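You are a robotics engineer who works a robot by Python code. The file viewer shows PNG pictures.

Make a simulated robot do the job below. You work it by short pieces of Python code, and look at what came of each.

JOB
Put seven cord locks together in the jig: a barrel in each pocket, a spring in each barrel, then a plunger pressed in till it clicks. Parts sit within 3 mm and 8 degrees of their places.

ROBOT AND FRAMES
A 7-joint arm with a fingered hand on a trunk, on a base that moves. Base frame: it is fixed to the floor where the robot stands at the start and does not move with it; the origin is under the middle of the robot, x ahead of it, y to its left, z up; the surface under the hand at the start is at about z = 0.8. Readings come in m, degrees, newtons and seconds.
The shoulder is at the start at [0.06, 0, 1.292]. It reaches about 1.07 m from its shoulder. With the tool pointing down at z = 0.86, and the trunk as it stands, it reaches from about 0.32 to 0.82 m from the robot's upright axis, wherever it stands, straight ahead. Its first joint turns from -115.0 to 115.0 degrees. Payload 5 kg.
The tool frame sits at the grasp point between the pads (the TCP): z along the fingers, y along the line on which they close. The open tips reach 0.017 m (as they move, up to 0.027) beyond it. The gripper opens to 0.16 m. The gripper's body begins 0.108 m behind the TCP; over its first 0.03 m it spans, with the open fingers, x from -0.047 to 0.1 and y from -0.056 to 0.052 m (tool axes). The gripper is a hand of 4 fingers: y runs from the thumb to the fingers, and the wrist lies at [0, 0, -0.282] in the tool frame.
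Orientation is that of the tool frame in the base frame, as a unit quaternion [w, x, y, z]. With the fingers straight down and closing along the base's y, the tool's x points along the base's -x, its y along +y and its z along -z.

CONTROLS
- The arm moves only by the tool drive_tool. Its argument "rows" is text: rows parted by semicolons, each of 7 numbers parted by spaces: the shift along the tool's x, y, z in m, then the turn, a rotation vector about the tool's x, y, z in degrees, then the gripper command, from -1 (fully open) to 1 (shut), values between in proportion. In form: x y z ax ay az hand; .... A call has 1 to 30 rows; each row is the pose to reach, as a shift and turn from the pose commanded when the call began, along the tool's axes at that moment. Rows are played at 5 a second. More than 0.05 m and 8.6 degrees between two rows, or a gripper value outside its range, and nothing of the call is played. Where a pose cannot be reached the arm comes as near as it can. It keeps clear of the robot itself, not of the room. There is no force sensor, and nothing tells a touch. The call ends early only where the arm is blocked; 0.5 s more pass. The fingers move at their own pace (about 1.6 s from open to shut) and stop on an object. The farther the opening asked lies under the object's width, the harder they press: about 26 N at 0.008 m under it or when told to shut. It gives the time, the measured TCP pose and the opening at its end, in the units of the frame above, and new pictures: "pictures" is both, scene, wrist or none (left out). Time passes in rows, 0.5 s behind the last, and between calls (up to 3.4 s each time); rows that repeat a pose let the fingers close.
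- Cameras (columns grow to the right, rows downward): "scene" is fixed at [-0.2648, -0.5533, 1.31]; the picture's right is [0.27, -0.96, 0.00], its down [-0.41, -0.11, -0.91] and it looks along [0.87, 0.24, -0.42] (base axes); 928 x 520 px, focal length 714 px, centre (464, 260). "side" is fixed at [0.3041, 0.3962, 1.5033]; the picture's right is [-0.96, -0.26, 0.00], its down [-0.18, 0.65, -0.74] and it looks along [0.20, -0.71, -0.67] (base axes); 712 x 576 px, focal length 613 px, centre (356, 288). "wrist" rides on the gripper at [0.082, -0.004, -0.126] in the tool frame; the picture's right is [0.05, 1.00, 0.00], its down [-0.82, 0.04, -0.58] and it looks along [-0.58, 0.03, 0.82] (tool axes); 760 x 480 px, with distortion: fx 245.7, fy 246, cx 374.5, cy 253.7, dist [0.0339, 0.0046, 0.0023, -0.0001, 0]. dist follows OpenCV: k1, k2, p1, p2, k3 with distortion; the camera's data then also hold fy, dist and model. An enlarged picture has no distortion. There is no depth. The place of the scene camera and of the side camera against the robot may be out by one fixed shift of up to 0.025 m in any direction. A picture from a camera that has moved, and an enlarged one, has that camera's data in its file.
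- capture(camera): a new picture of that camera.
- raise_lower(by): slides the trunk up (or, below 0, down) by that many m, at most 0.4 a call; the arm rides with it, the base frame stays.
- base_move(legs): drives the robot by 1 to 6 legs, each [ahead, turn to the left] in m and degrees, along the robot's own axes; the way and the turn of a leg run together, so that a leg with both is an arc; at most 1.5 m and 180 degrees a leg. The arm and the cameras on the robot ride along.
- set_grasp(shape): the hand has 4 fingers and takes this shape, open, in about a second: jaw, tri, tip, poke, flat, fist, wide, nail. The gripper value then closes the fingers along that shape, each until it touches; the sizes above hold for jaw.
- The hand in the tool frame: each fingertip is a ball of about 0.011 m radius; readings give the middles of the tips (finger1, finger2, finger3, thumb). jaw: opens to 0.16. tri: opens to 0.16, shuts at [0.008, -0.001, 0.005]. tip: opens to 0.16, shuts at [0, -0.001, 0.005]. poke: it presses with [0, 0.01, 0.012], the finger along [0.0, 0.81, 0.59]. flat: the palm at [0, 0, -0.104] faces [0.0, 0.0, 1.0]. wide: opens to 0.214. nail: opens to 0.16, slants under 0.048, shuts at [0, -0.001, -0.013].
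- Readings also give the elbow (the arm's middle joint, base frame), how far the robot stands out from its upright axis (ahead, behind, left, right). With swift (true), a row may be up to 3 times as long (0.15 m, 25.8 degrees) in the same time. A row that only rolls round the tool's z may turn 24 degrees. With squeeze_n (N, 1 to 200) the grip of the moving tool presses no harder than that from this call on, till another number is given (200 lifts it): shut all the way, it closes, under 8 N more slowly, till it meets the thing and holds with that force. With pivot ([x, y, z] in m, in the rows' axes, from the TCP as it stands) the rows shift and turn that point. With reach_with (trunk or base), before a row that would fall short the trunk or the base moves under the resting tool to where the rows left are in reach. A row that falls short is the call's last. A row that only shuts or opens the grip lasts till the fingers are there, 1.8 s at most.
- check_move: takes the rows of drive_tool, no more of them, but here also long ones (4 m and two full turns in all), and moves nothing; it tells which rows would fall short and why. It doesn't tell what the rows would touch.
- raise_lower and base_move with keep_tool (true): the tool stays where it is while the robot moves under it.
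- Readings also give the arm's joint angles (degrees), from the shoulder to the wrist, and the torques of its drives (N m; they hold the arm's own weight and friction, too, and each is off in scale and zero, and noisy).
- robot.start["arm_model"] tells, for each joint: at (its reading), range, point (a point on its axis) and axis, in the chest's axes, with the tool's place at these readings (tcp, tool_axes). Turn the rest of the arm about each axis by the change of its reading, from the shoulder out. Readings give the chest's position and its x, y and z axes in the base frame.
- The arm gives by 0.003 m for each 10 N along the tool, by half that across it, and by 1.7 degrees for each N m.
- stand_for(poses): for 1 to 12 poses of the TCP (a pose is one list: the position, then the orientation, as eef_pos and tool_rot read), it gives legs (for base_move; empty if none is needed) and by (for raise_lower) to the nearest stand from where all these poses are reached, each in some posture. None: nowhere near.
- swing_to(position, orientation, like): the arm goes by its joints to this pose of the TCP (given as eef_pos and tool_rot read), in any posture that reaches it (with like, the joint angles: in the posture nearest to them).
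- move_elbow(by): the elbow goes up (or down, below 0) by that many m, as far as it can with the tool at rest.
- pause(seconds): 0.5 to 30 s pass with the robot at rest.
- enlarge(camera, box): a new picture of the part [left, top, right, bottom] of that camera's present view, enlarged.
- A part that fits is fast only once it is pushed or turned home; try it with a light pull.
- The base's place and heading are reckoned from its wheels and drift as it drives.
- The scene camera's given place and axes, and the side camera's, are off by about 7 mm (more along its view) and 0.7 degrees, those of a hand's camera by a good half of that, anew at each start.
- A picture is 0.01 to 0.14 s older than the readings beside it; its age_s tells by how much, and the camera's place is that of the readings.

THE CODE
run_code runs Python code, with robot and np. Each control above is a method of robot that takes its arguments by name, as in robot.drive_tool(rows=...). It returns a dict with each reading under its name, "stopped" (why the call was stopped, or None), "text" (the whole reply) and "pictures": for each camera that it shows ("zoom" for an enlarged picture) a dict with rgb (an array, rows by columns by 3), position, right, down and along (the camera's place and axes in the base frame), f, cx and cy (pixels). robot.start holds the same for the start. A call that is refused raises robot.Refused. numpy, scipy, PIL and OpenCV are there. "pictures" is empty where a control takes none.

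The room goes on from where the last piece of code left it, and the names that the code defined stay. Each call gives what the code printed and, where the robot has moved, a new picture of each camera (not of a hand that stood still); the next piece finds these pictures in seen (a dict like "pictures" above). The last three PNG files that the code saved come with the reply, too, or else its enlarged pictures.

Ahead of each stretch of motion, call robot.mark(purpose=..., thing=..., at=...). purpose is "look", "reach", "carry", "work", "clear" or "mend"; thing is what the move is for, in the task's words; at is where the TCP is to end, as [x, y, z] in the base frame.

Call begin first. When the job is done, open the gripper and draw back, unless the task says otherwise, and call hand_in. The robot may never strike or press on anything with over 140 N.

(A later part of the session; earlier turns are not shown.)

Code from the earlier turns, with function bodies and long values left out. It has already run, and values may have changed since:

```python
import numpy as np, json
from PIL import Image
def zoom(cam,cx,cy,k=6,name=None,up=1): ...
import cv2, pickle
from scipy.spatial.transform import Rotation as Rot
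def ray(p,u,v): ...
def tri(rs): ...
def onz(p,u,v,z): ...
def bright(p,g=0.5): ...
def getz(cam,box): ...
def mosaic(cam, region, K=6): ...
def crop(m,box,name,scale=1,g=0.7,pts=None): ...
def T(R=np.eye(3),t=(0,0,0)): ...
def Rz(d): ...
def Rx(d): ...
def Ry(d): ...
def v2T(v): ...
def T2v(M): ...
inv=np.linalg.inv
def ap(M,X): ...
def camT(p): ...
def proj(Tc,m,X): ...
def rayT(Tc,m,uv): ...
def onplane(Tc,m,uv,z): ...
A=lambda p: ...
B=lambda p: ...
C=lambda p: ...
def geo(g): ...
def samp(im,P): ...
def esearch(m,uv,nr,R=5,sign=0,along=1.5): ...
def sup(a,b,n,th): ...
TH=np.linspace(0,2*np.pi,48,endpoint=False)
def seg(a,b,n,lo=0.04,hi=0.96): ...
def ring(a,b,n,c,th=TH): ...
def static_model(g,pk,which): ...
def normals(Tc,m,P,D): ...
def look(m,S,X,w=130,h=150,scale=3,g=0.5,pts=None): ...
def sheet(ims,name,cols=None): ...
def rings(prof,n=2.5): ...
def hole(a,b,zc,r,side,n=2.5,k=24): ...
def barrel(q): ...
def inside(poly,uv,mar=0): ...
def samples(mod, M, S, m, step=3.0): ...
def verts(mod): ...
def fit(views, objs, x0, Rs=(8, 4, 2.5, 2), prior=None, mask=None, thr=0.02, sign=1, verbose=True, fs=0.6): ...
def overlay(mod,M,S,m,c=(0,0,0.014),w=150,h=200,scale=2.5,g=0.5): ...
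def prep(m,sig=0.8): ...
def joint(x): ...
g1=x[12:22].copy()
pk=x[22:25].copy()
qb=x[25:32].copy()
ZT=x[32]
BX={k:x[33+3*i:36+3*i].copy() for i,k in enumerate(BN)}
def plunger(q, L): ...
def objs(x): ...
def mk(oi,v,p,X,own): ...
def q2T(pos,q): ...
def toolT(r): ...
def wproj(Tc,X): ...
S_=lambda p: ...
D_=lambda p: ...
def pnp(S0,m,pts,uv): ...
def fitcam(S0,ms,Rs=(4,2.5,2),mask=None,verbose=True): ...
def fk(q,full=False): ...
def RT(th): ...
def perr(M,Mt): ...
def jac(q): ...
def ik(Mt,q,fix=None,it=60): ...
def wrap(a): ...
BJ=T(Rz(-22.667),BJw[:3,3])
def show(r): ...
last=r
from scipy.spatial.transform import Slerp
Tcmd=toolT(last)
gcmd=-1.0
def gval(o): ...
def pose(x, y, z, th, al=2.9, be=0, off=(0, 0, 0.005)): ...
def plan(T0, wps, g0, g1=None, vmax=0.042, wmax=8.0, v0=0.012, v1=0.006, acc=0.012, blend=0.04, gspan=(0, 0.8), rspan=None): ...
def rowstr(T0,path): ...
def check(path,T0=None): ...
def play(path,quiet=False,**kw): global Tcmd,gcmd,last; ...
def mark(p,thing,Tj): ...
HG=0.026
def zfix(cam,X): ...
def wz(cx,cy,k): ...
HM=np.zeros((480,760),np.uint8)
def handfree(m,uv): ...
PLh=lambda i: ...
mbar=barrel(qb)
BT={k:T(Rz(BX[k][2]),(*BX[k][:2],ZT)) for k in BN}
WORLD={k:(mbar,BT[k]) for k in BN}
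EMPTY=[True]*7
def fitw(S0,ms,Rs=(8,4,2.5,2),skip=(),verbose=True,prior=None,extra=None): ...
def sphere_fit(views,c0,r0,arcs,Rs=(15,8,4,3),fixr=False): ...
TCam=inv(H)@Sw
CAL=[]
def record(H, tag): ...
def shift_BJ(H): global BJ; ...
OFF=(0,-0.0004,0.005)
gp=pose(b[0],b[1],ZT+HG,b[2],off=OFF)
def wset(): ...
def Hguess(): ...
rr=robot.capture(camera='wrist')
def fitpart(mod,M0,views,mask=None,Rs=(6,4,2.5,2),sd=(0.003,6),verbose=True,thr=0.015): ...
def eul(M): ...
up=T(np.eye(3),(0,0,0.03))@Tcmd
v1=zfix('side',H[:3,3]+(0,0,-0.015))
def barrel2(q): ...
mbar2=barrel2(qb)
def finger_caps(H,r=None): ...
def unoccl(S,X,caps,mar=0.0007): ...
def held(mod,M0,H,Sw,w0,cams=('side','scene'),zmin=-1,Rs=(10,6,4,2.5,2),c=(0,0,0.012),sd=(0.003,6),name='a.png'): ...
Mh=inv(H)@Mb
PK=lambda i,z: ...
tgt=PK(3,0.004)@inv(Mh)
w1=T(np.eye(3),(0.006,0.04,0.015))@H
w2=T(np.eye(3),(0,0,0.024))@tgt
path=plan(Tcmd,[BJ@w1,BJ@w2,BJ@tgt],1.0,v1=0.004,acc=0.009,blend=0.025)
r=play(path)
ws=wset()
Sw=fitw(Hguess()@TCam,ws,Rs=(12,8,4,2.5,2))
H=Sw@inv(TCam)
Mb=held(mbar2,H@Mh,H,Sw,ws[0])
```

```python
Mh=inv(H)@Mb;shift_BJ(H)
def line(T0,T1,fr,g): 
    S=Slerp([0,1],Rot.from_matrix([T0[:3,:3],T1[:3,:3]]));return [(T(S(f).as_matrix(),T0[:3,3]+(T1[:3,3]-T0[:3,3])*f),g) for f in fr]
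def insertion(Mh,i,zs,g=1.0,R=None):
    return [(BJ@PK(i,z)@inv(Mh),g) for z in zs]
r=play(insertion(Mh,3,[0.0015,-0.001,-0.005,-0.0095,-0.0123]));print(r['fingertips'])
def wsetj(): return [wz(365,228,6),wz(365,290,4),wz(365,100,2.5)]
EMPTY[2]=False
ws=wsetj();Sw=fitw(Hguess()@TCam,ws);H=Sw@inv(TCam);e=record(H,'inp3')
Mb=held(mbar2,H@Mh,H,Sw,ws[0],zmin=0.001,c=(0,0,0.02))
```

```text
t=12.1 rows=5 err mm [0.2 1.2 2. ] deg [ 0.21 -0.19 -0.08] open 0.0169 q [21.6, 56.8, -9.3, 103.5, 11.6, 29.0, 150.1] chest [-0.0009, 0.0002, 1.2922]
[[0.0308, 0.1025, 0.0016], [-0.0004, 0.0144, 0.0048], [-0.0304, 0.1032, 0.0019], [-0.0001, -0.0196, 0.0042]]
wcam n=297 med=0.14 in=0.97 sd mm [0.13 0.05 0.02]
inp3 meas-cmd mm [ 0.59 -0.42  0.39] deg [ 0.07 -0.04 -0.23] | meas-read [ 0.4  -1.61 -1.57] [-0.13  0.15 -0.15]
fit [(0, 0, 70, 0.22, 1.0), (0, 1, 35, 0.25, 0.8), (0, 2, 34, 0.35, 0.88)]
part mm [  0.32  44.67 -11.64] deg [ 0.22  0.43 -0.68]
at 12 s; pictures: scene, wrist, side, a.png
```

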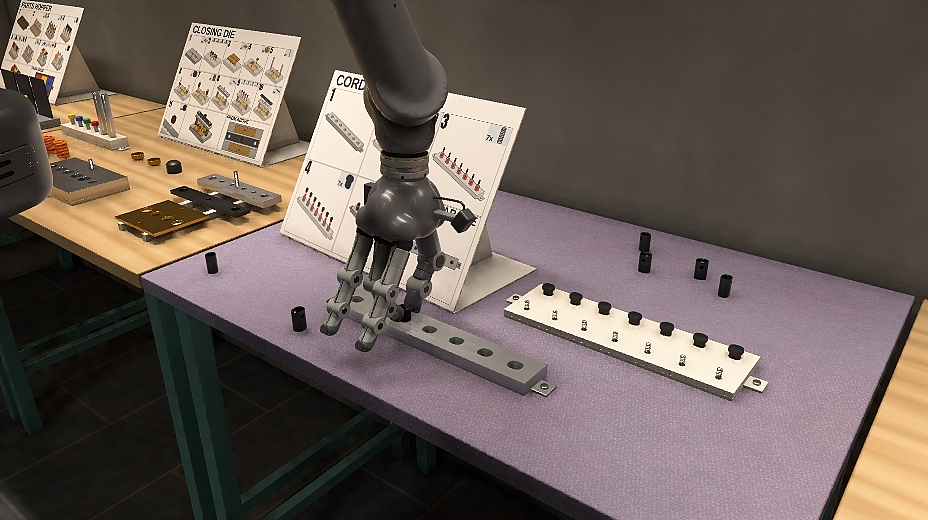

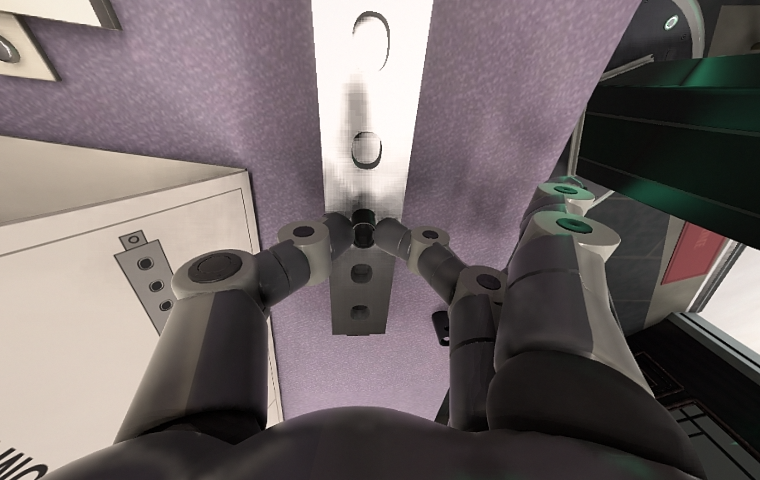

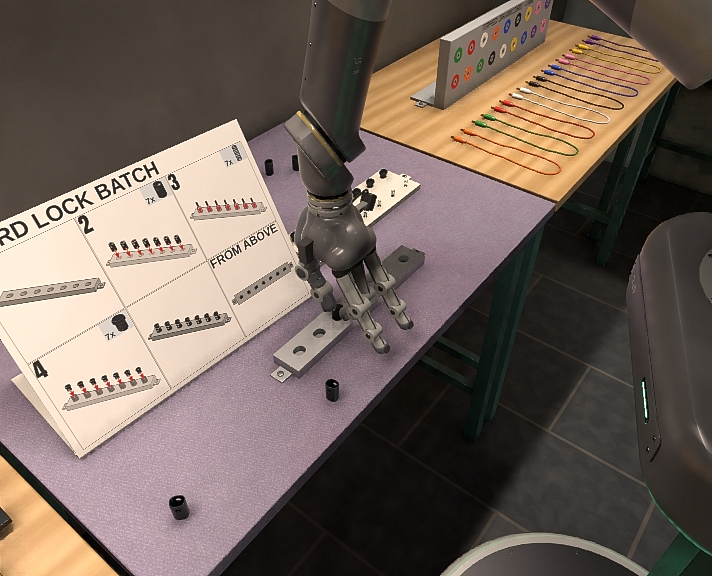

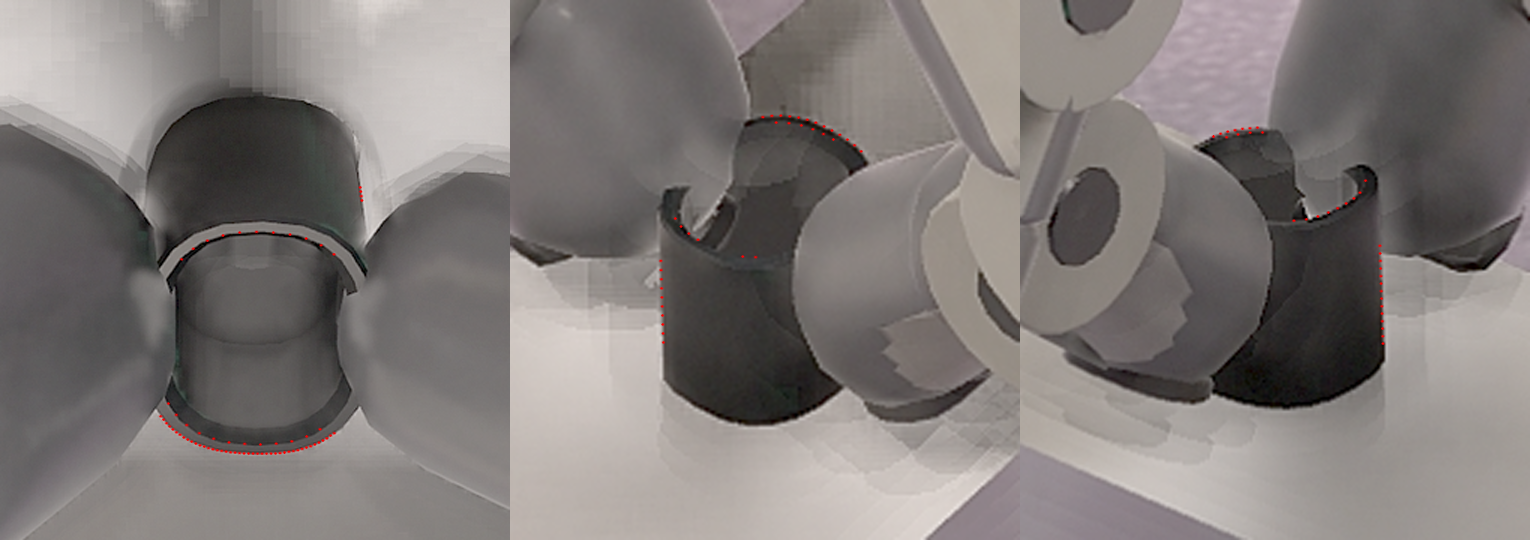

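```python
print('in hand',ap(Mh,[0,0,HG])*1000)
OFF=(0,-0.0015,0.0045)
def wraw(Sw,X):
    Y=(X-Sw[:3,3])@Sw[:3,:3];z=np.maximum(Y[:,2],1e-3);n=Y[:,:2]/z[:,None];r2=np.clip((n**2).sum(1),0,8)
    n=n*(1+0.0339*r2+0.0046*r2**2)[:,None];uv=n*(245.7,246)+(374.5,253.7)
    ok=(Y[:,2]>0.05)&(uv>2).all(1)&(uv<(758,478)).all(1)
    ok[ok]=HM[uv[ok,1].astype(int),uv[ok,0].astype(int)]==0
    return uv,ok
def wauto(Sw,n=3,k=2.5):
    P,D=static_model(g1,pk,'wrist');keep=np.ones(len(P),bool)
    for i in range(7): keep[48*i:48*i+48]=EMPTY[i]
    P=[P[keep]]+[ap(M,mod['hulls'][0][::10]) for mod,M in WORLD.values()];P=np.vstack(P)
    uv,ok=wraw(Sw,P);uv=uv[ok];wt=1/np.linalg.norm(P[ok]-Sw[:3,3],axis=1);w,h=760/k,480/k;out=[wz(365,228,6)]
    C=[(cx,cy) for cx in np.linspace(w/2+20,740-w/2,9) for cy in np.linspace(h/2,480-h/2,7)]
    for _ in range(n):
        ins=[(abs(uv[:,0]-cx)<w/2-8)&(abs(uv[:,1]-cy)<h/2-8) for cx,cy in C];sco=[wt[i].sum() for i in ins];j=int(np.argmax(sco))
        if sco[j]<25: break
        out.append(wz(*C[j],k));wt=np.where(ins[j],0,wt)
    return out
def measure(tag,skip=(),Rs=(12,8,4,2.5,2),n=3,H0=None):
    global ws,Sw,H
    S0=(Hguess() if H0 is None else H0)@TCam;ws=wauto(S0,n);Sw=fitw(S0,ws,Rs=Rs,skip=skip,prior=(0.003,0.3));H=Sw@inv(TCam);return record(H,tag)
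def up(M,dz,dx=0,dy=0): return T(np.eye(3),(dx,dy,dz))@M
def gpose(k,th,dz=0): return pose(*BX[k][:2],ZT+HG+dz,th,off=OFF)
mjig=dict(mbar);mjig['zmin']=0.001
WORLD['J3']=(mjig,PK(3,-0.0117))
Hc=Hguess();th=BX['BB'][2]
wp=[up(Hc,0.04),gpose('BB',th,0.05),gpose('BB',th)]
path=plan(Tcmd,[BJ@w for w in wp],gval(0.032),v0=0.008,v1=0.004,acc=0.01,blend=0.025);print(len(path),check(path)[:30])
mark('clear','barrel',wp[0]);r=play([(Tcmd,gval(0.032))]);print(r['fingertips'])
mark('reach','barrel',wp[-1]);r=play(path);print(r['fingertips'])
e=measure('gBB');print('barrel in hand',ap(inv(H),[*BX['BB'][:2],ZT+HG])*1000)
sheet([bright(w,0.7) for w in ws],'a.png',2)
```

```text
in hand [-0.2376 -1.3892  5.582 ]
18 every row is in reach
fingerti
t=13.6 rows=1 err mm [-0.2  1.  -0.5] deg [ 0.21 -0.19 -0.08] open 0.0317 q [21.7, 56.8, -9.3, 103.4, 11.6, 28.9, 150.1] chest [-0.0008, 0.0, 1.2921]
[[0.0289, 0.1205, -0.0106], [-0.0007, 0.0262, 0.0062], [-0.0297, 0.1204, -0.0111], [-0.0007, -0.0292, 0.0046]]
t=17.7 rows=18 err mm [-2.2  1.1  0.2] deg [-0.18  0.29  0.07] open 0.0317 q [12.7, 52.2, -0.2, 120.8, -23.4, 9.0, 110.2] chest [0.0004, -0.0003, 1.2928]
[[0.0296, 0.1253, -0.0157], [-0.0007, 0.0262, 0.0062], [-0.0308, 0.1249, -0.015], [-0.0007, -0.0292, 0.0046]]
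wcam n=563 med=0.13 in=0.89 sd mm [0.02 0.06 0.03]
gBB meas-cmd mm [-0.66 -0.02  0.53] deg [-0.2   0.15 -0.01] | meas-read [ 1.58 -1.15  0.38] [-0.02 -0.14 -0.08]
barrel in hand [ 0.6691 -1.4707  5.0279]
at 18 s; pictures: scene, wrist, side, a.png
```

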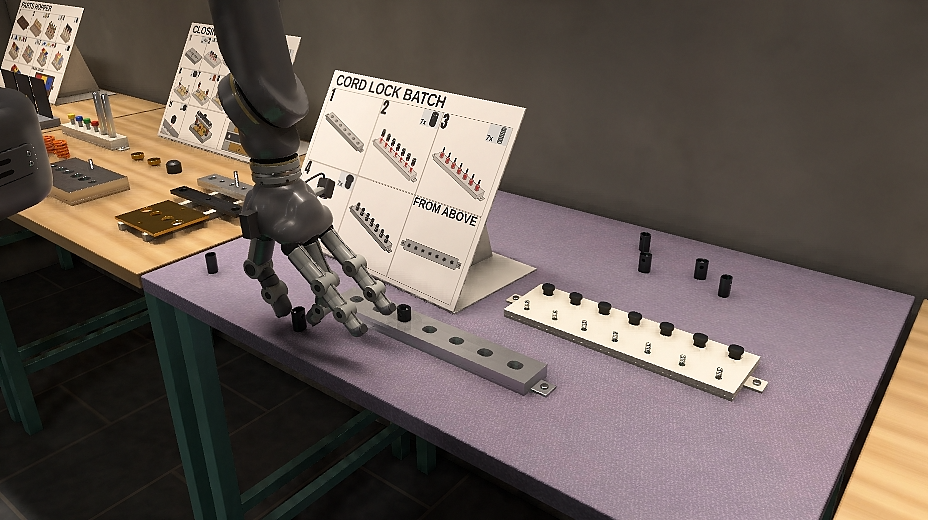

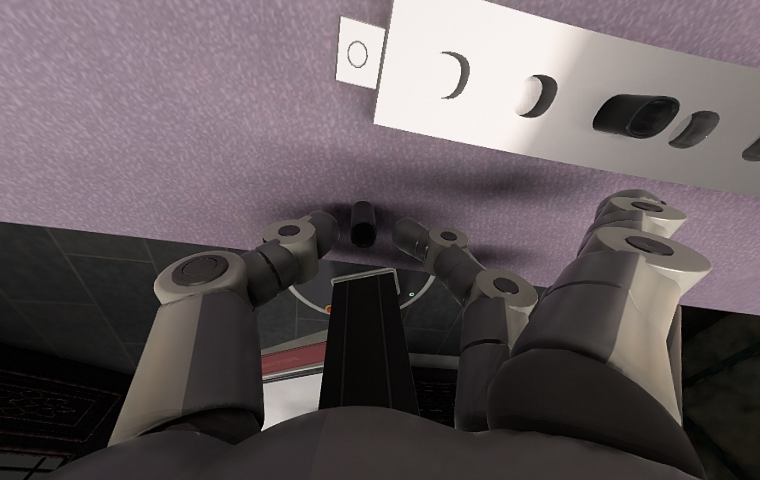

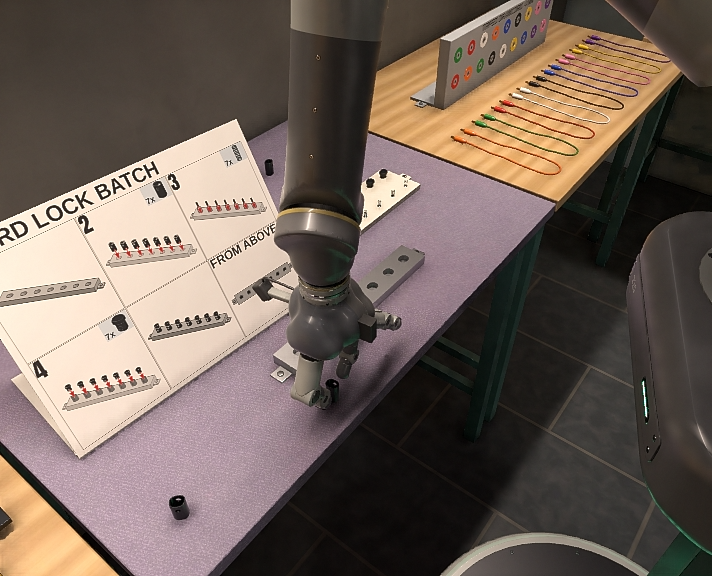

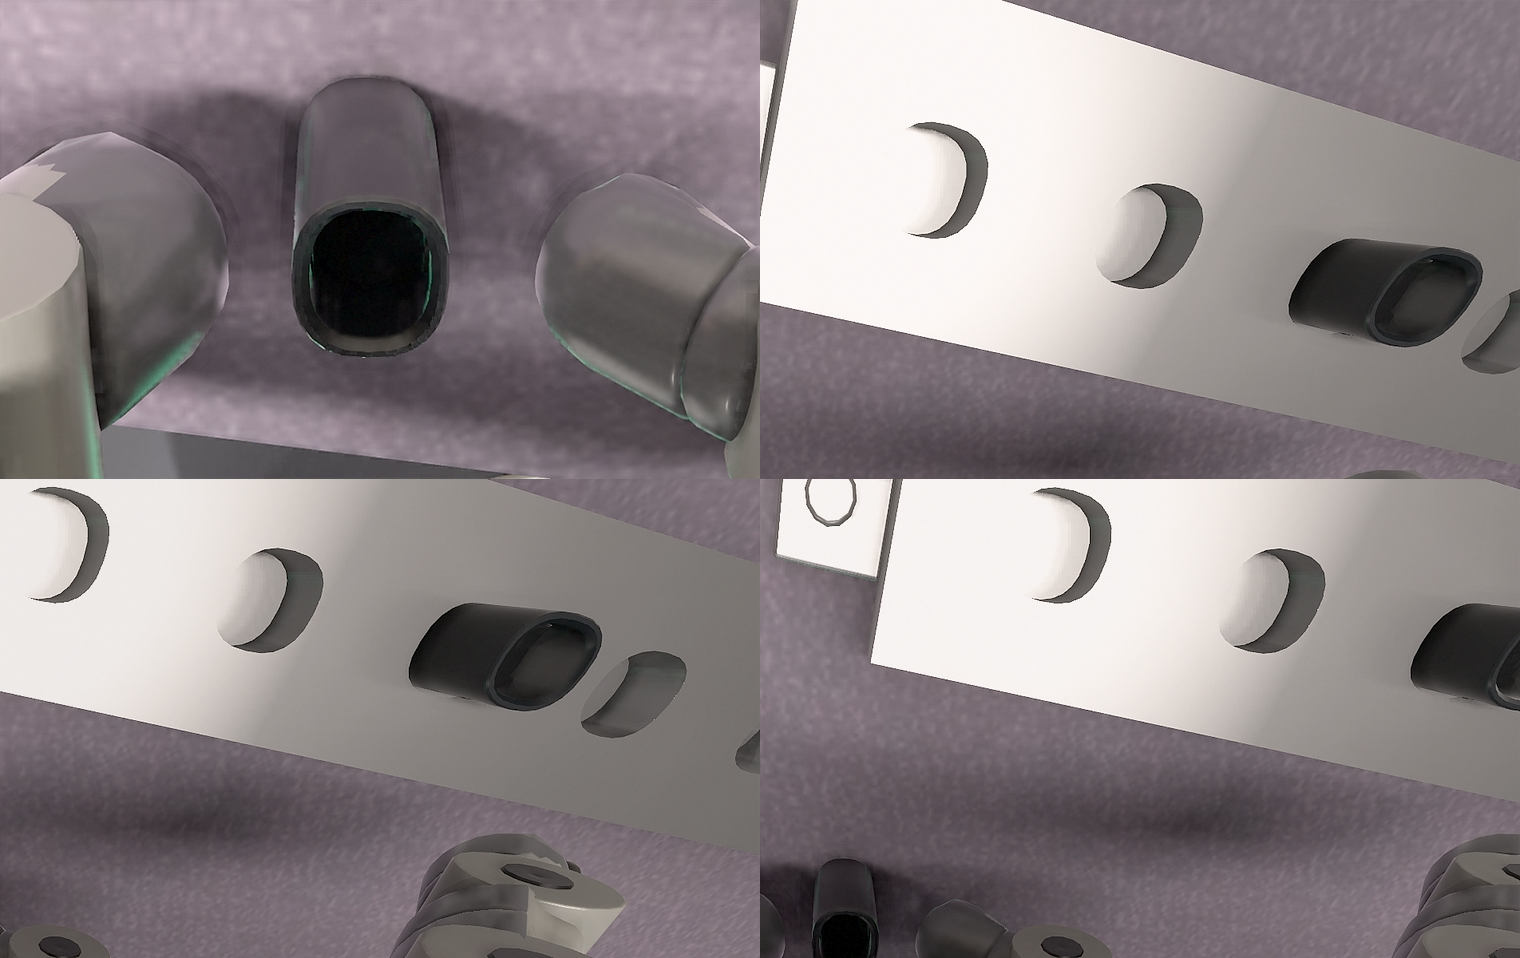

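```python
shift_BJ(H);gp=gpose('BB',th)
r=play([(BJ@gp,gval(0.026)),(BJ@gp,1.0),(BJ@gp,1.0)],squeeze_n=12);print(r['fingertips'])
del WORLD['BB']
Mh=inv(gp)@BT['BB']
tgt=PK(2,0.004)@inv(Mh)
wp=[up(gp,0.05),up(tgt,0.03),tgt]
path=plan(Tcmd,[BJ@w for w in wp],1.0,v0=0.006,v1=0.004,acc=0.009,blend=0.022);print(len(path),check(path)[:30])
mark('carry','barrel',PK(2,-0.012)@inv(Mh));r=play(path);print(r['fingertips'])
e=measure('hovp2')
Mb=held(mbar2,H@Mh,H,Sw,ws[0])
```

```text
t=19.9 rows=3 err mm [-1.5  1.8  1.8] deg [-0.18  0.29  0.07] open 0.0118 q [12.6, 52.3, -0.2, 120.7, -23.3, 9.1, 110.1] chest [0.0004, -0.0003, 1.2927]
[[0.0302, 0.1068, -0.0016], [-0.0003, 0.0161, 0.0065], [-0.0306, 0.107, -0.0021], [-0.0001, -0.0182, 0.0042]]
18 every row is in reach
fingerti
t=24.0 rows=18 err mm [-0.2  0.2  1.8] deg [-0.12  0.22  0.15] open 0.0118 q [14.3, 54.7, -11.8, 105.4, 15.4, 29.4, 152.6] chest [0.0001, 0.0004, 1.2916]
[[0.0303, 0.096, 0.004], [-0.0003, 0.0161, 0.0065], [-0.0302, 0.0961, 0.0043], [-0.0001, -0.0182, 0.0042]]
wcam n=348 med=0.20 in=0.91 sd mm [0.15 0.11 0.03]
hovp2 meas-cmd mm [ 1.13 -0.37 -0.05] deg [-0.37 -0.81 -0.  ] | meas-read [ 1.33 -0.58 -1.83] [-0.25 -1.02 -0.15]
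fit [(0, 0, 166, 0.25, 0.95), (0, 1, 68, 0.49, 0.84), (0, 2, 95, 0.77, 0.68)]
part mm [ 0.71 89.62  4.48] deg [-0.52 -2.41 -1.78]
at 24 s; pictures: scene, wrist, side, a.png
```

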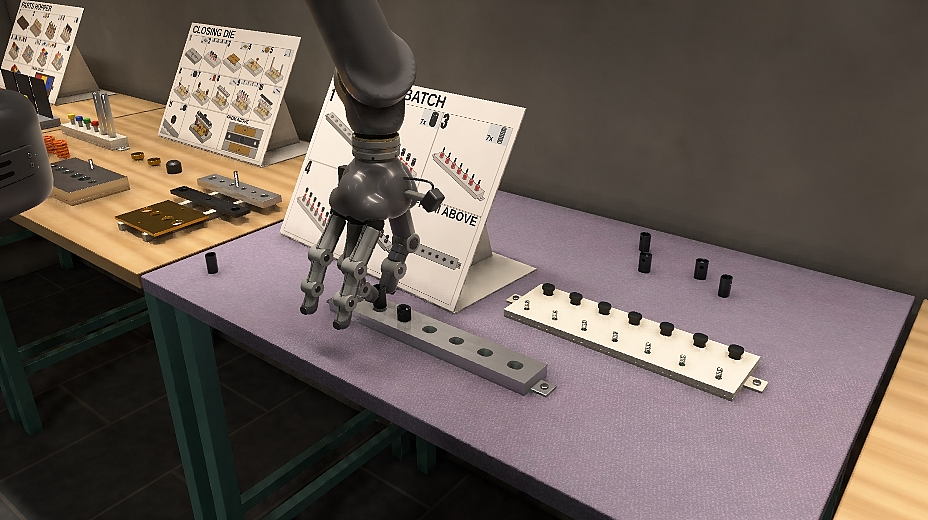

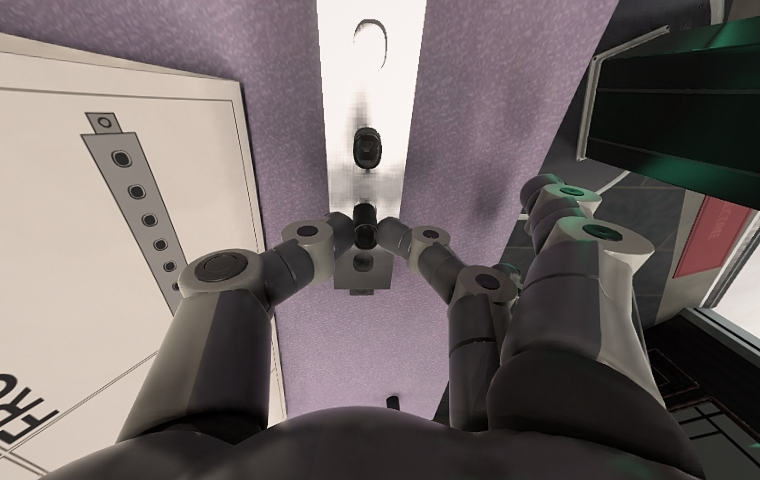

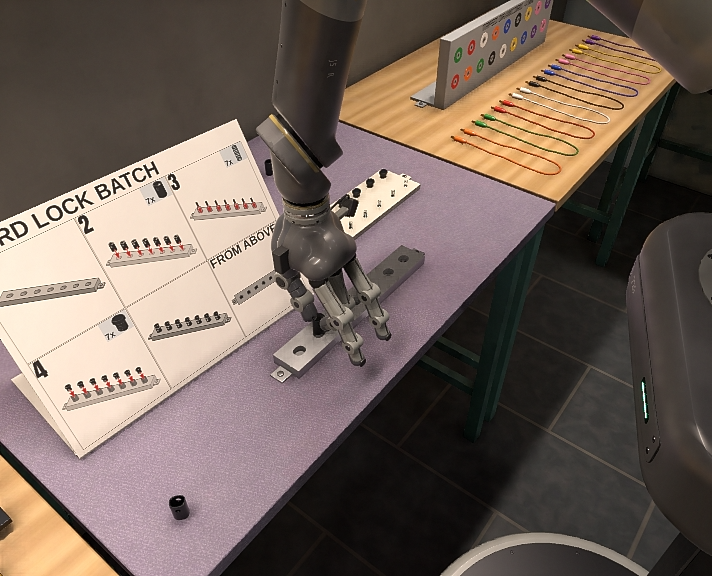

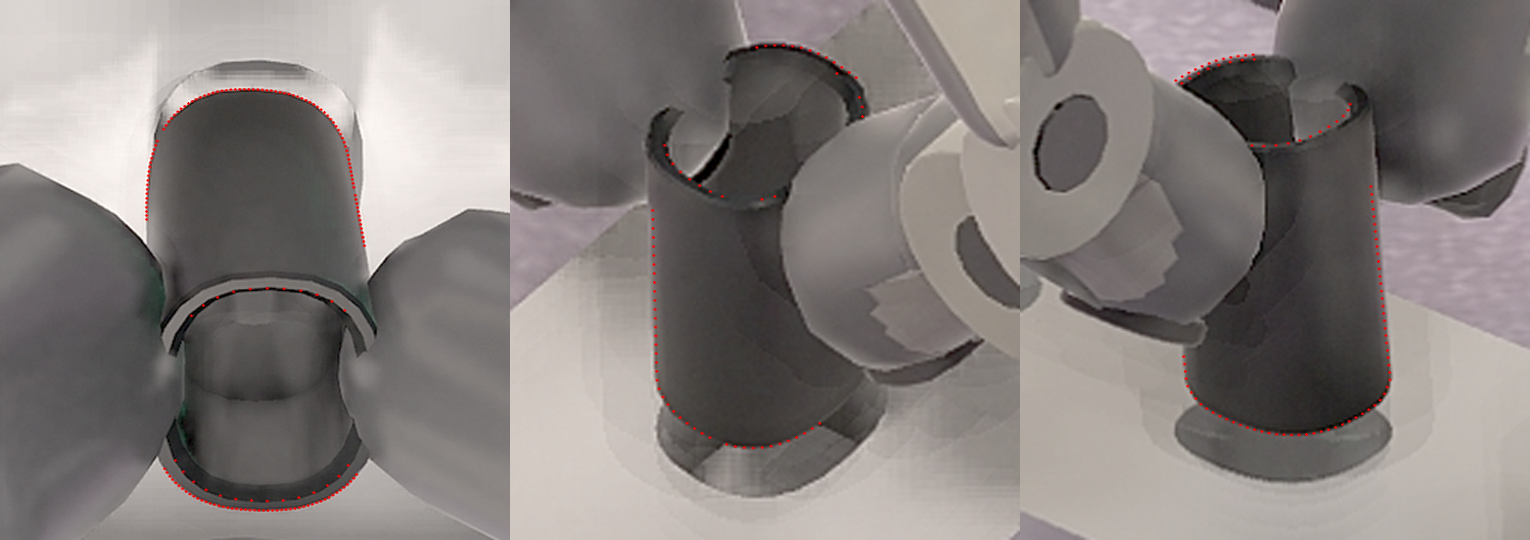

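```python
del WORLD['J3']
def measure(tag,skip=(),Rs=(12,8,4,2.5,2),n=3,H0=None,keep=False,sdr=0.02):
    global ws,Sw,H
    S0=(Hguess() if H0 is None else H0)@TCam
    if not keep: ws=wauto(S0,n)
    Rw=(inv(BJ)@camT(ws[0]))[:3,:3]; Hr=T(Rw@TCam[:3,:3].T,(Hguess() if H0 is None else H0)[:3,3]);S0=Hr@TCam
    Sw=fitw(S0,ws,Rs=Rs,skip=skip,prior=(0.003,sdr));H=Sw@inv(TCam);e=record(H,tag);CAL[-1]['camT']=camT(ws[0]);CAL[-1]['BJ']=BJ.copy()
    e3=perr(inv(BJ)@camT(ws[0]),Sw);print('   vs picture pose',(e3[:3]*1000).round(2),np.degrees(e3[3:]).round(2))
    return e
e=measure('hovp2',keep=True)
Mb=held(mbar2,H@Mh,H,Sw,ws[0])
w=wz(367,148,6);Image.fromarray(cv2.resize((255*np.clip(w['rgb'][90:390,230:530]/140.,0,1)**0.7).astype(np.uint8),None,fx=2.5,fy=2.5,interpolation=cv2.INTER_CUBIC)).save('b.png')
```

```text
wcam n=292 med=0.09 in=0.97 sd mm [0.06 0.04 0.02]
hovp2 meas-cmd mm [ 1.78 -0.54 -0.11] deg [-0.19  0.22  0.01] | meas-read [ 1.98 -0.76 -1.89] [-0.06 -0.   -0.14]
   vs picture pose [-5.47  3.79  0.05] [0.01 0.   0.01]
fit [(0, 0, 166, 0.28, 0.92), (0, 1, 64, 0.26, 0.88), (0, 2, 94, 0.17, 0.9)]
part mm [ 0.8  89.58  4.32] deg [-0.44 -1.39 -1.56]
at 24 s; pictures: a.png, b.png
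```

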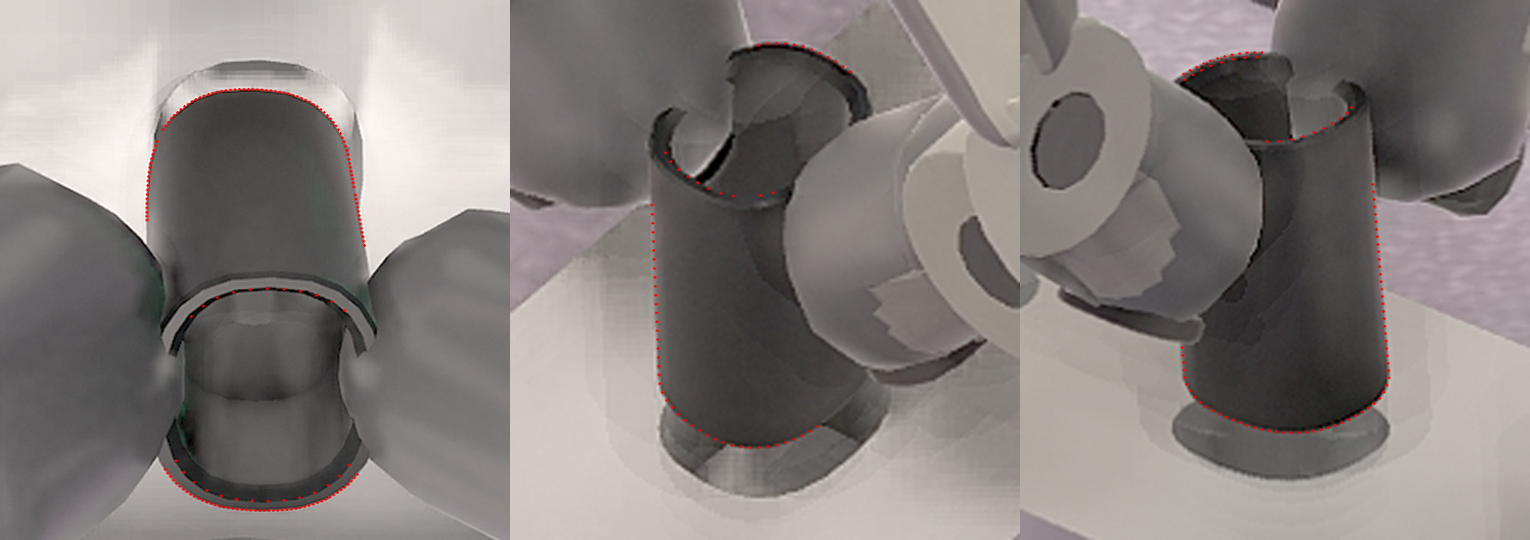

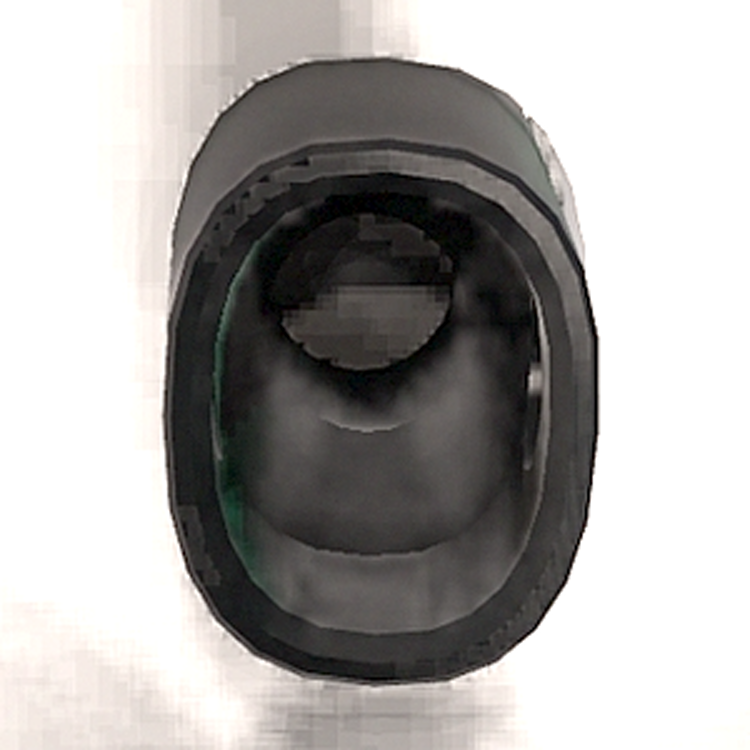

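```python
def adopt(H):
    # map the present command on the measured hand pose, for the next small moves
    return Tcmd@inv(H)
def to_mouth(mod,i,z,**kw):
    global Mh,Mb
    Mh=inv(H)@Mb;shift_BJ(H);A_=adopt(H)
    return play(line(Tcmd,A_@PK(i,z)@inv(Mh),[0.6,1.0],gcmd))
def seat_barrel(i):
    global Mh,Mb,mark_
    for it in range(3):
        d=Mb[:2,3]-PK(i,0)[:2,3];ea=eul(Mb)
        if np.abs(d).max()<0.0004 and np.abs(ea[:2]).max()<1.0 and abs(ea[2])<2.5: break
        if it==2: print('not lined up');return False
        to_mouth(mbar2,i,0.0013);measure('mouth%d'%i,n=2,Rs=(8,4,2.5,2));Mb=held(mbar2,H@Mh,H,Sw,ws[0])
    Mh=inv(H)@Mb;shift_BJ(H);A_=adopt(H);z0=Mb[2,3]
    zs=[z for z in (0.0012,-0.0012,-0.005,-0.0095,-0.0125) if z<z0-0.0015]
    play([(A_@PK(i,z)@inv(Mh),gcmd) for z in zs]);EMPTY[i-1]=False
    measure('in%d'%i,n=2,Rs=(8,4,2.5,2));Mb=held(mbar2,H@Mh,H,Sw,ws[0],zmin=0.001,c=(0,0,0.02),name='b.png');return True
seat_barrel(2)
```

```text
t=24.5 rows=2 err mm [-0.3 -0.   1.9] deg [-0.1  -0.08 -0.11] open 0.0118 q [14.8, 55.4, -11.5, 104.3, 14.3, 31.1, 151.2] chest [0.0002, 0.0001, 1.2915]
wcam n=215 med=0.11 in=0.97 sd mm [0.15 0.09 0.03]
mouth2 meas-cmd mm [-0.05 -0.19  0.17] deg [-0.18 -0.1  -0.19] | meas-read [ 0.27 -0.14 -1.74] [-0.08 -0.01 -0.08]
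   vs picture pose [-6.99  2.87  0.03] [-0.14 -0.01 -0.03]
fit [(0, 0, 160, 0.23, 0.93), (0, 1, 73, 0.25, 0.89), (0, 2, 93, 0.28, 0.89)]
part mm [ 0.12 89.79  1.54] deg [ 0.05 -0.25  0.03]
t=25.5 rows=4 err mm [1.2 0.5 3.5] deg [-0.02 -0.49 -0.17] open 0.0119 q [15.0, 57.0, -11.1, 103.6, 15.2, 30.0, 151.1] chest [-0.0002, 0.0005, 1.2917]
wcam n=181 med=0.09 in=0.97 sd mm [0.05 0.1  0.02]
in2 meas-cmd mm [-0.17  0.64  1.9 ] deg [-0.08 -0.44 -0.21] | meas-read [-1.35  0.12 -1.64] [-0.06  0.06 -0.04]
   vs picture pose [-6.96  4.66 -0.34] [-0.04 -0.   -0.01]
fit [(0, 0, 77, 0.21, 0.97), (0, 1, 35, 0.2, 0.94), (0, 2, 41, 0.23, 0.8)]
part mm [ -0.18  90.38 -10.57] deg [-0.69 -0.27  0.42]
at 26 s; pictures: scene, wrist, side, a.png, b.png
```

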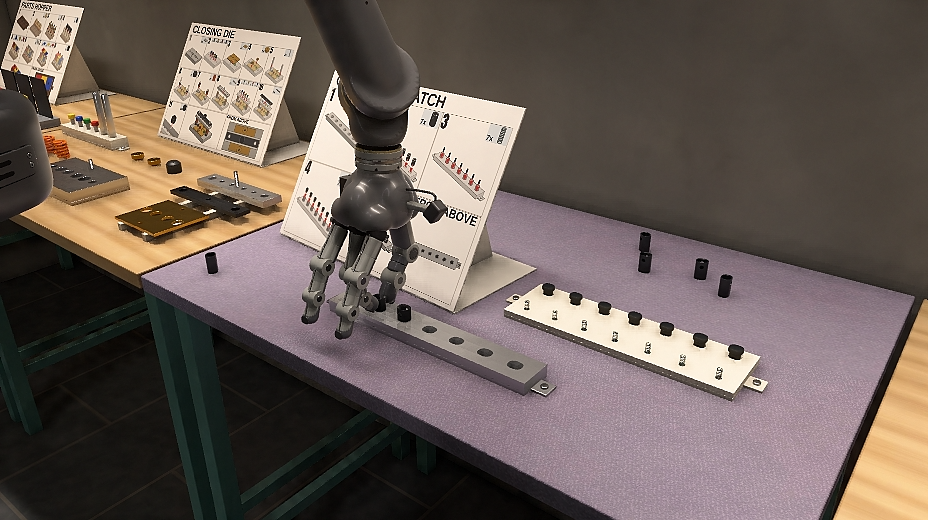

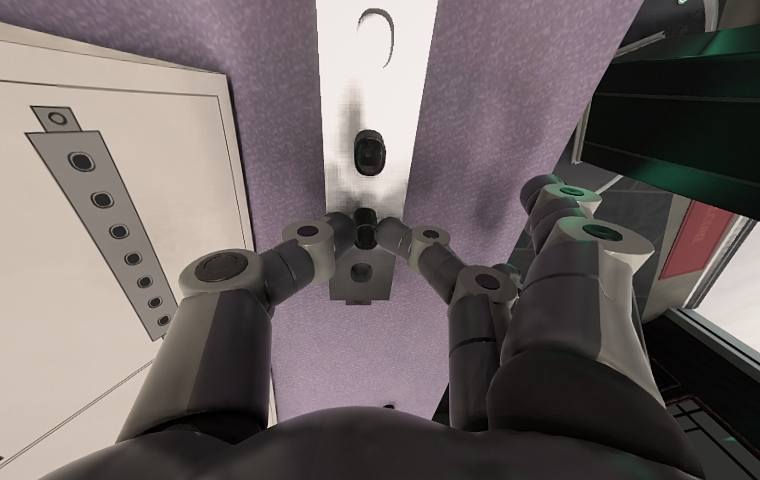

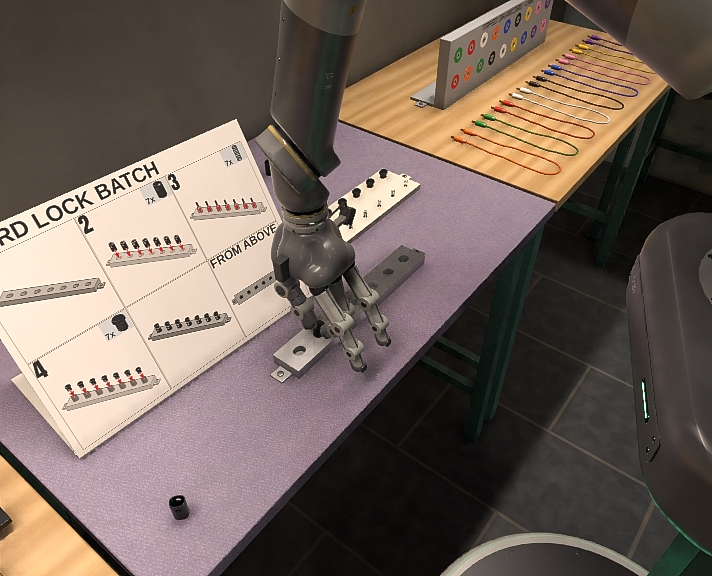

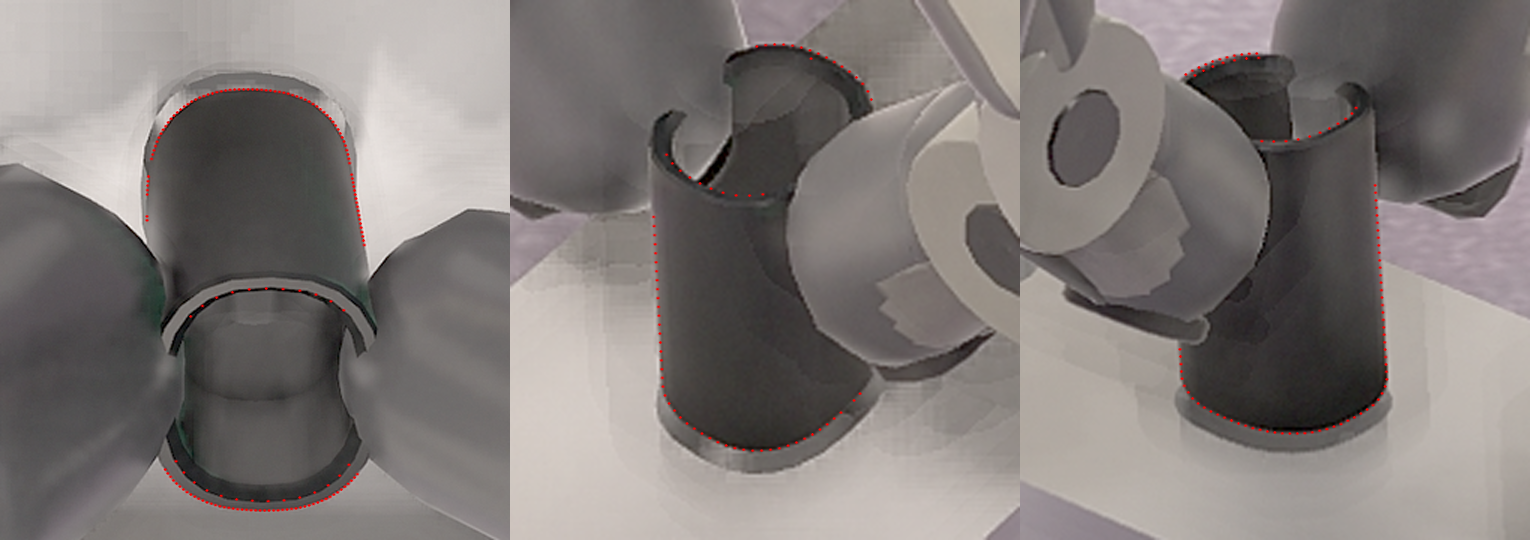

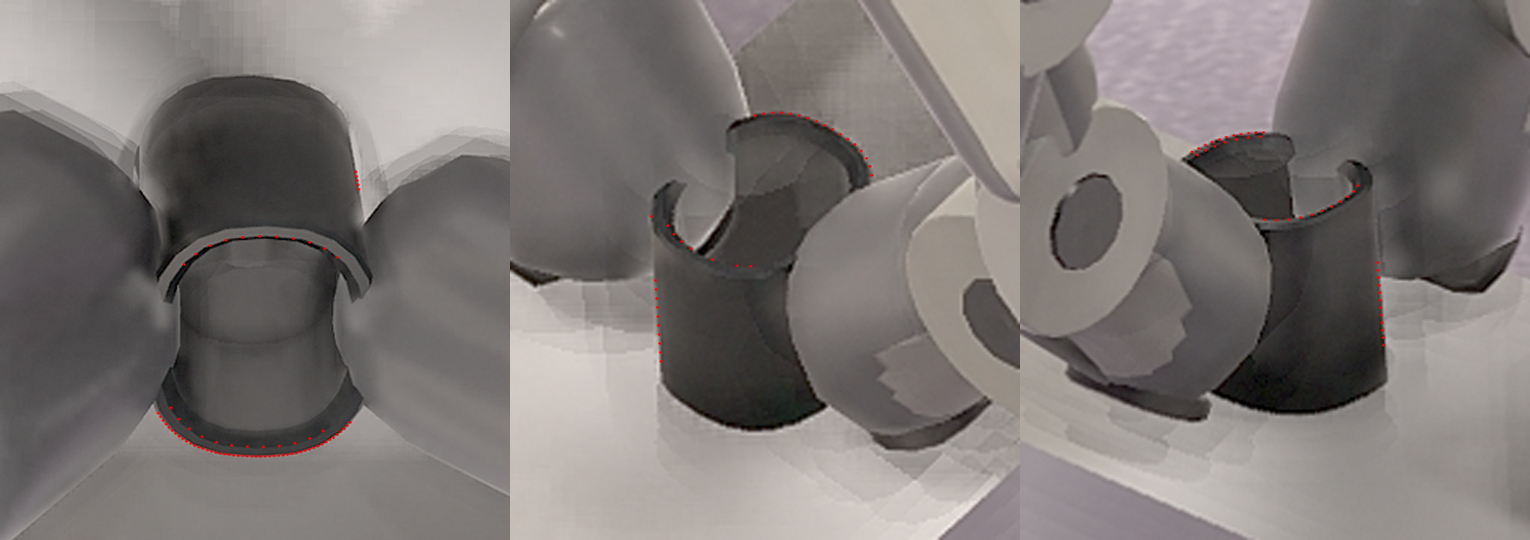

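```python
print(ap(H,np.array(last['fingertips']))*1000, last['fingertips'], H[:3,3]*1000)
ims=[]
for S,m in held.views[1:]:
    y=H[1,3];Pp=np.array([[x,y,0] for x in np.arange(-0.035,0.0351,0.001)]+[[x,y,z] for x in (-0.03,-0.02,-0.015,0.015,0.02,0.025,0.03) for z in np.arange(0,0.0051,0.001)])
    ims.append(look(m,S,np.array([0.002,y,0.008]),*((260,200,5) if m['f']<4000 else (325,250,4)),0.6,pts=proj(S,m,Pp)))
sheet(ims,'a.png',1)
```

```text
[[-95.0956  57.8302  22.1425]
 [-16.3111  90.3184  14.134 ]
 [-96.6228 118.3117  22.2122]
 [ 18.061   90.9184  13.9809]] [[0.0303, 0.096, 0.004], [-0.0003, 0.0161, 0.0065], [-0.0302, 0.0961, 0.0043], [-0.0001, -0.0182, 0.0042]] [ 0.2147 90.3706 19.4674]
at 26 s; pictures: a.png
```

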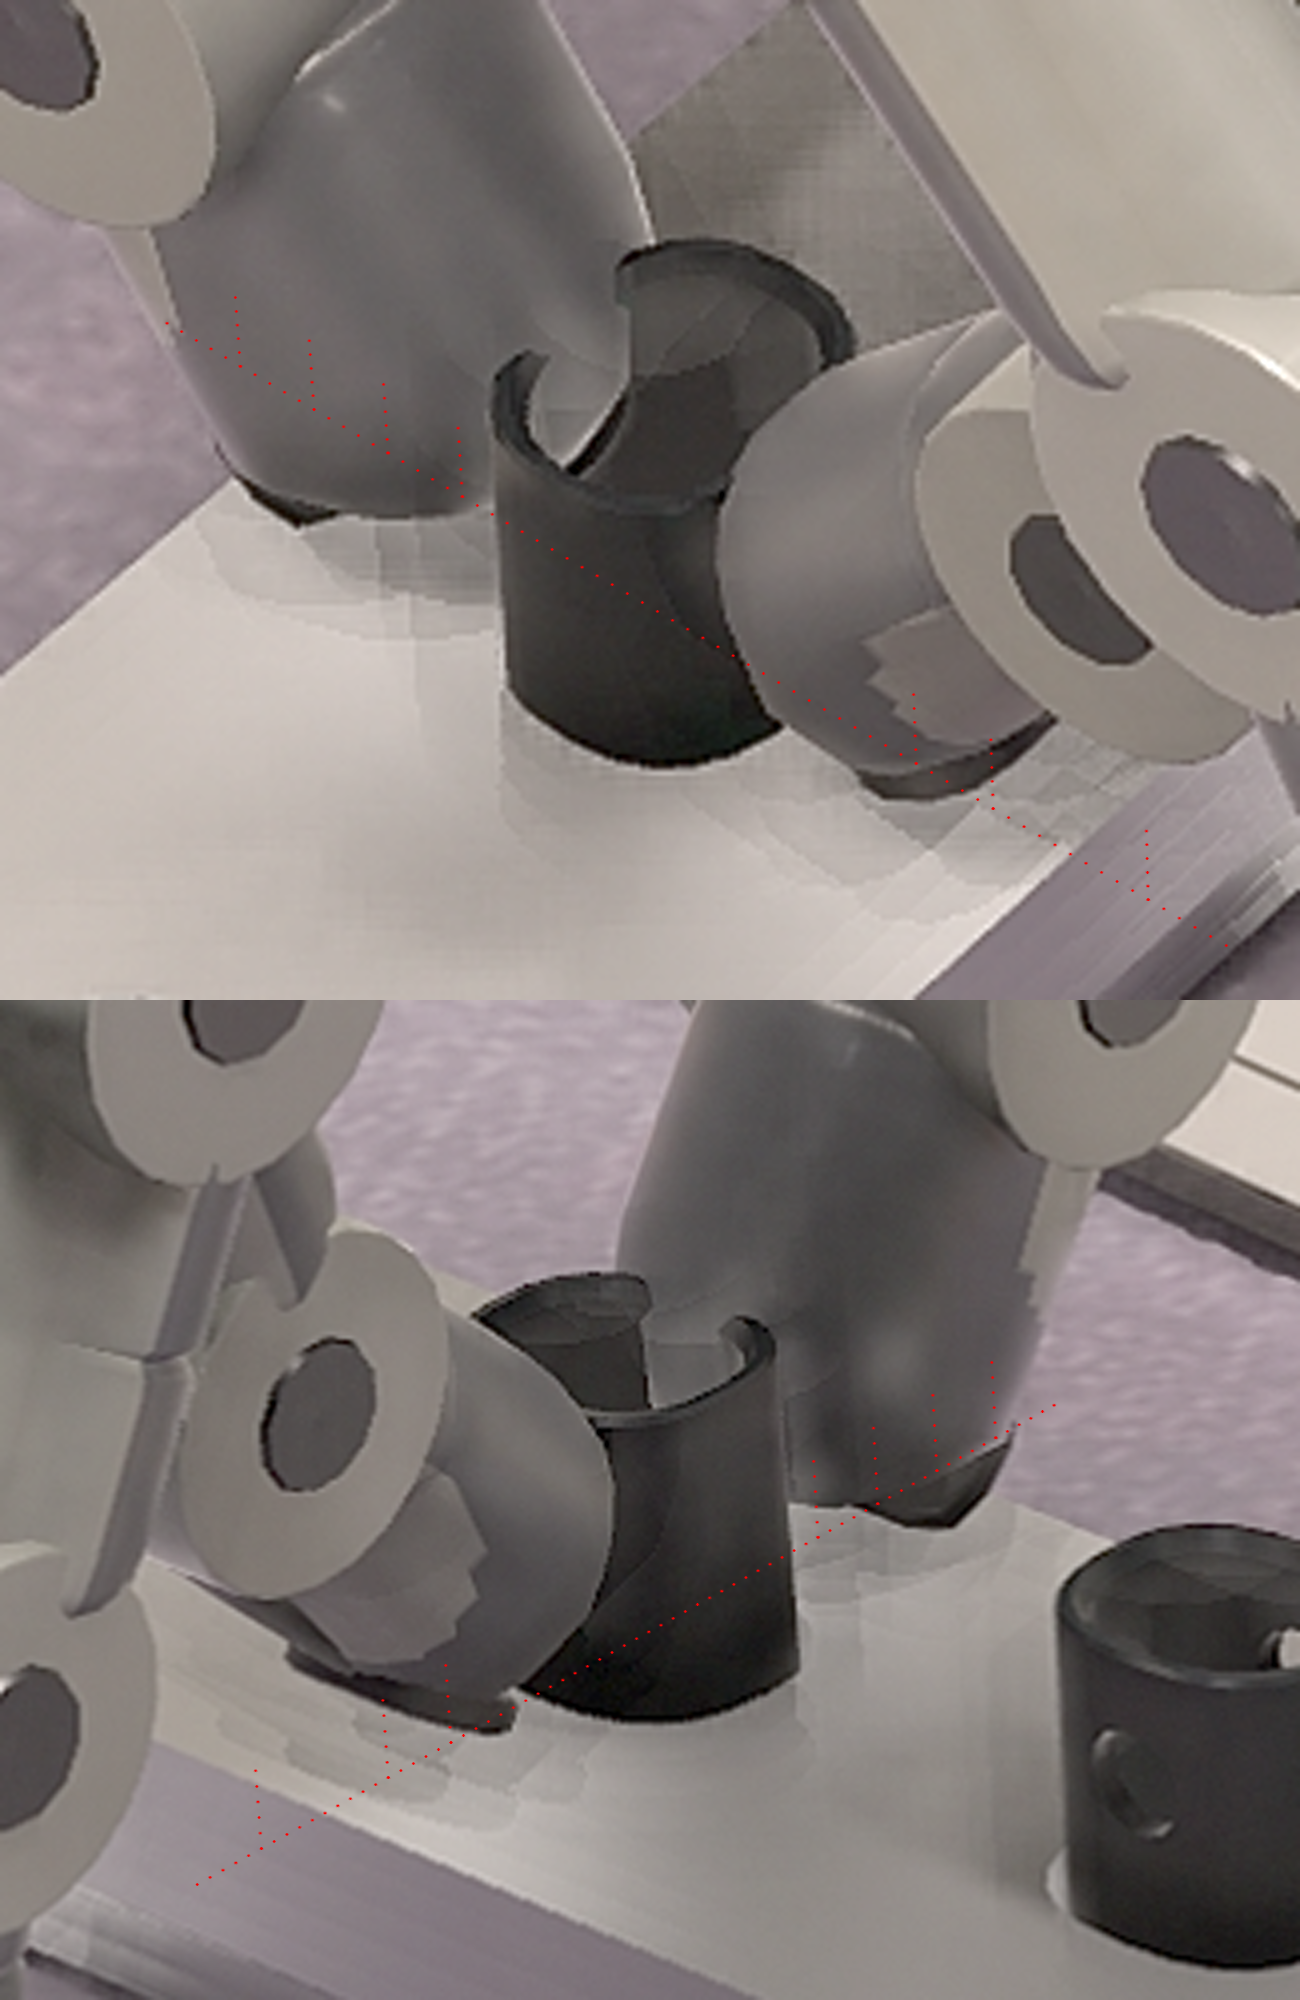

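```python
HG=0.0272
Hc=Hguess();th=BX['BA'][2]
def sweep(A_,B_,thA,thB,n=3):
    # in-between poses that fix the sense of a large turn
    out=[]
    for f in np.arange(1,n)/n:
        M=T(Rz((thB-thA)*f)@A_[:3,:3],A_[:3,3]+(B_[:3,3]-A_[:3,3])*f);out.append(M)
    return out
wp=[up(Hc,0.04),gpose('BA',th,0.045),gpose('BA',th)]
path=plan(Tcmd,[BJ@w for w in wp],gval(0.032),v0=0.008,v1=0.004,acc=0.01,blend=0.025);ck=check(path);print(len(path),ck[:200])
assert ck.startswith('every')
mark('clear','barrel',wp[0]);r=play([(Tcmd,gval(0.032))])
mark('reach','barrel',wp[-1]);r=play(path);print(r['fingertips'])
e=measure('gBA');print('barrel in hand',ap(inv(H),[*BX['BA'][:2],ZT+HG])*1000)
def seated(i,mod=mbar2,z=-0.0117,name=None,c=(0,0,0.02)):
    M0=PK(i,z);views=[zfix(cm,ap(M0,np.array(c))) for cm in('side','scene')]
    M=fitpart(mod,M0,views,mask=lambda oi,v,p,X,own:X[:,2]>0.001,Rs=(5,3,2,2),verbose=False,sd=(0.002,4))
    print('pocket',i,((M[:3,3]-PK(i,0)[:3,3])*1000).round(2),eul(M).round(1),'inliers',[round(float((abs(e)<1).mean()),2) for e in fit.r])
    return M,[overlay(mod,M,S,m,c=c,w=130,h=150,scale=2) for S,m in views]
sheet([bright(ws[0],0.7)[90:390,230:490]]+seated(2)[1]+seated(3)[1],'a.png')
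```

```text
23 every row is in reach
fingertips at the last pose, as now bent (base frame): [[0.653, 0.033, 0.833], [0.592, 0.093, 0.827], [0.598, 0.008, 0.833], [0.578, 0.123, 0.827]]
t=27.0 rows=1 err mm [-0.3  0.9  1.3] deg [ 0.    0.18 -0.01] open 0.0348 q [14.9, 57.3, -11.3, 102.9, 14.7, 31.1, 151.0] chest [-0.0, 0.0004, 1.2915]
t=31.9 rows=23 err mm [-1.7  1.4  0.3] deg [-0.15 -0.04  0.27] open 0.0343 q [-7.6, 58.5, 6.9, 99.8, -29.9, 26.4, 91.2] chest [-0.0003, -0.001, 1.2922]
[[0.0298, 0.1251, -0.0143], [0.0, 0.0269, 0.0055], [-0.0299, 0.1248, -0.016], [0.0003, -0.0287, 0.0043]]
wcam n=125 med=0.24 in=0.77 sd mm [0.07 0.06 0.15]
gBA meas-cmd mm [-2.08  1.46 -1.8 ] deg [-0.1  -0.18  0.19] | meas-read [-0.33  0.06 -2.14] [ 0.05 -0.13 -0.09]
   vs picture pose [-0.17 -6.42 -0.99] [-0.12 -0.15 -0.  ]
barrel in hand [0.3345 1.0904 2.8375]
pocket 2 [  0.2    0.28 -11.69] [ 0.2 -0.   0.1] inliers [0.85, 0.81]
pocket 3 [  0.38  -0.32 -11.68] [0.3 0.1 0.3] inliers [0.84, 0.82]
at 32 s; pictures: scene, wrist, side, a.png
```

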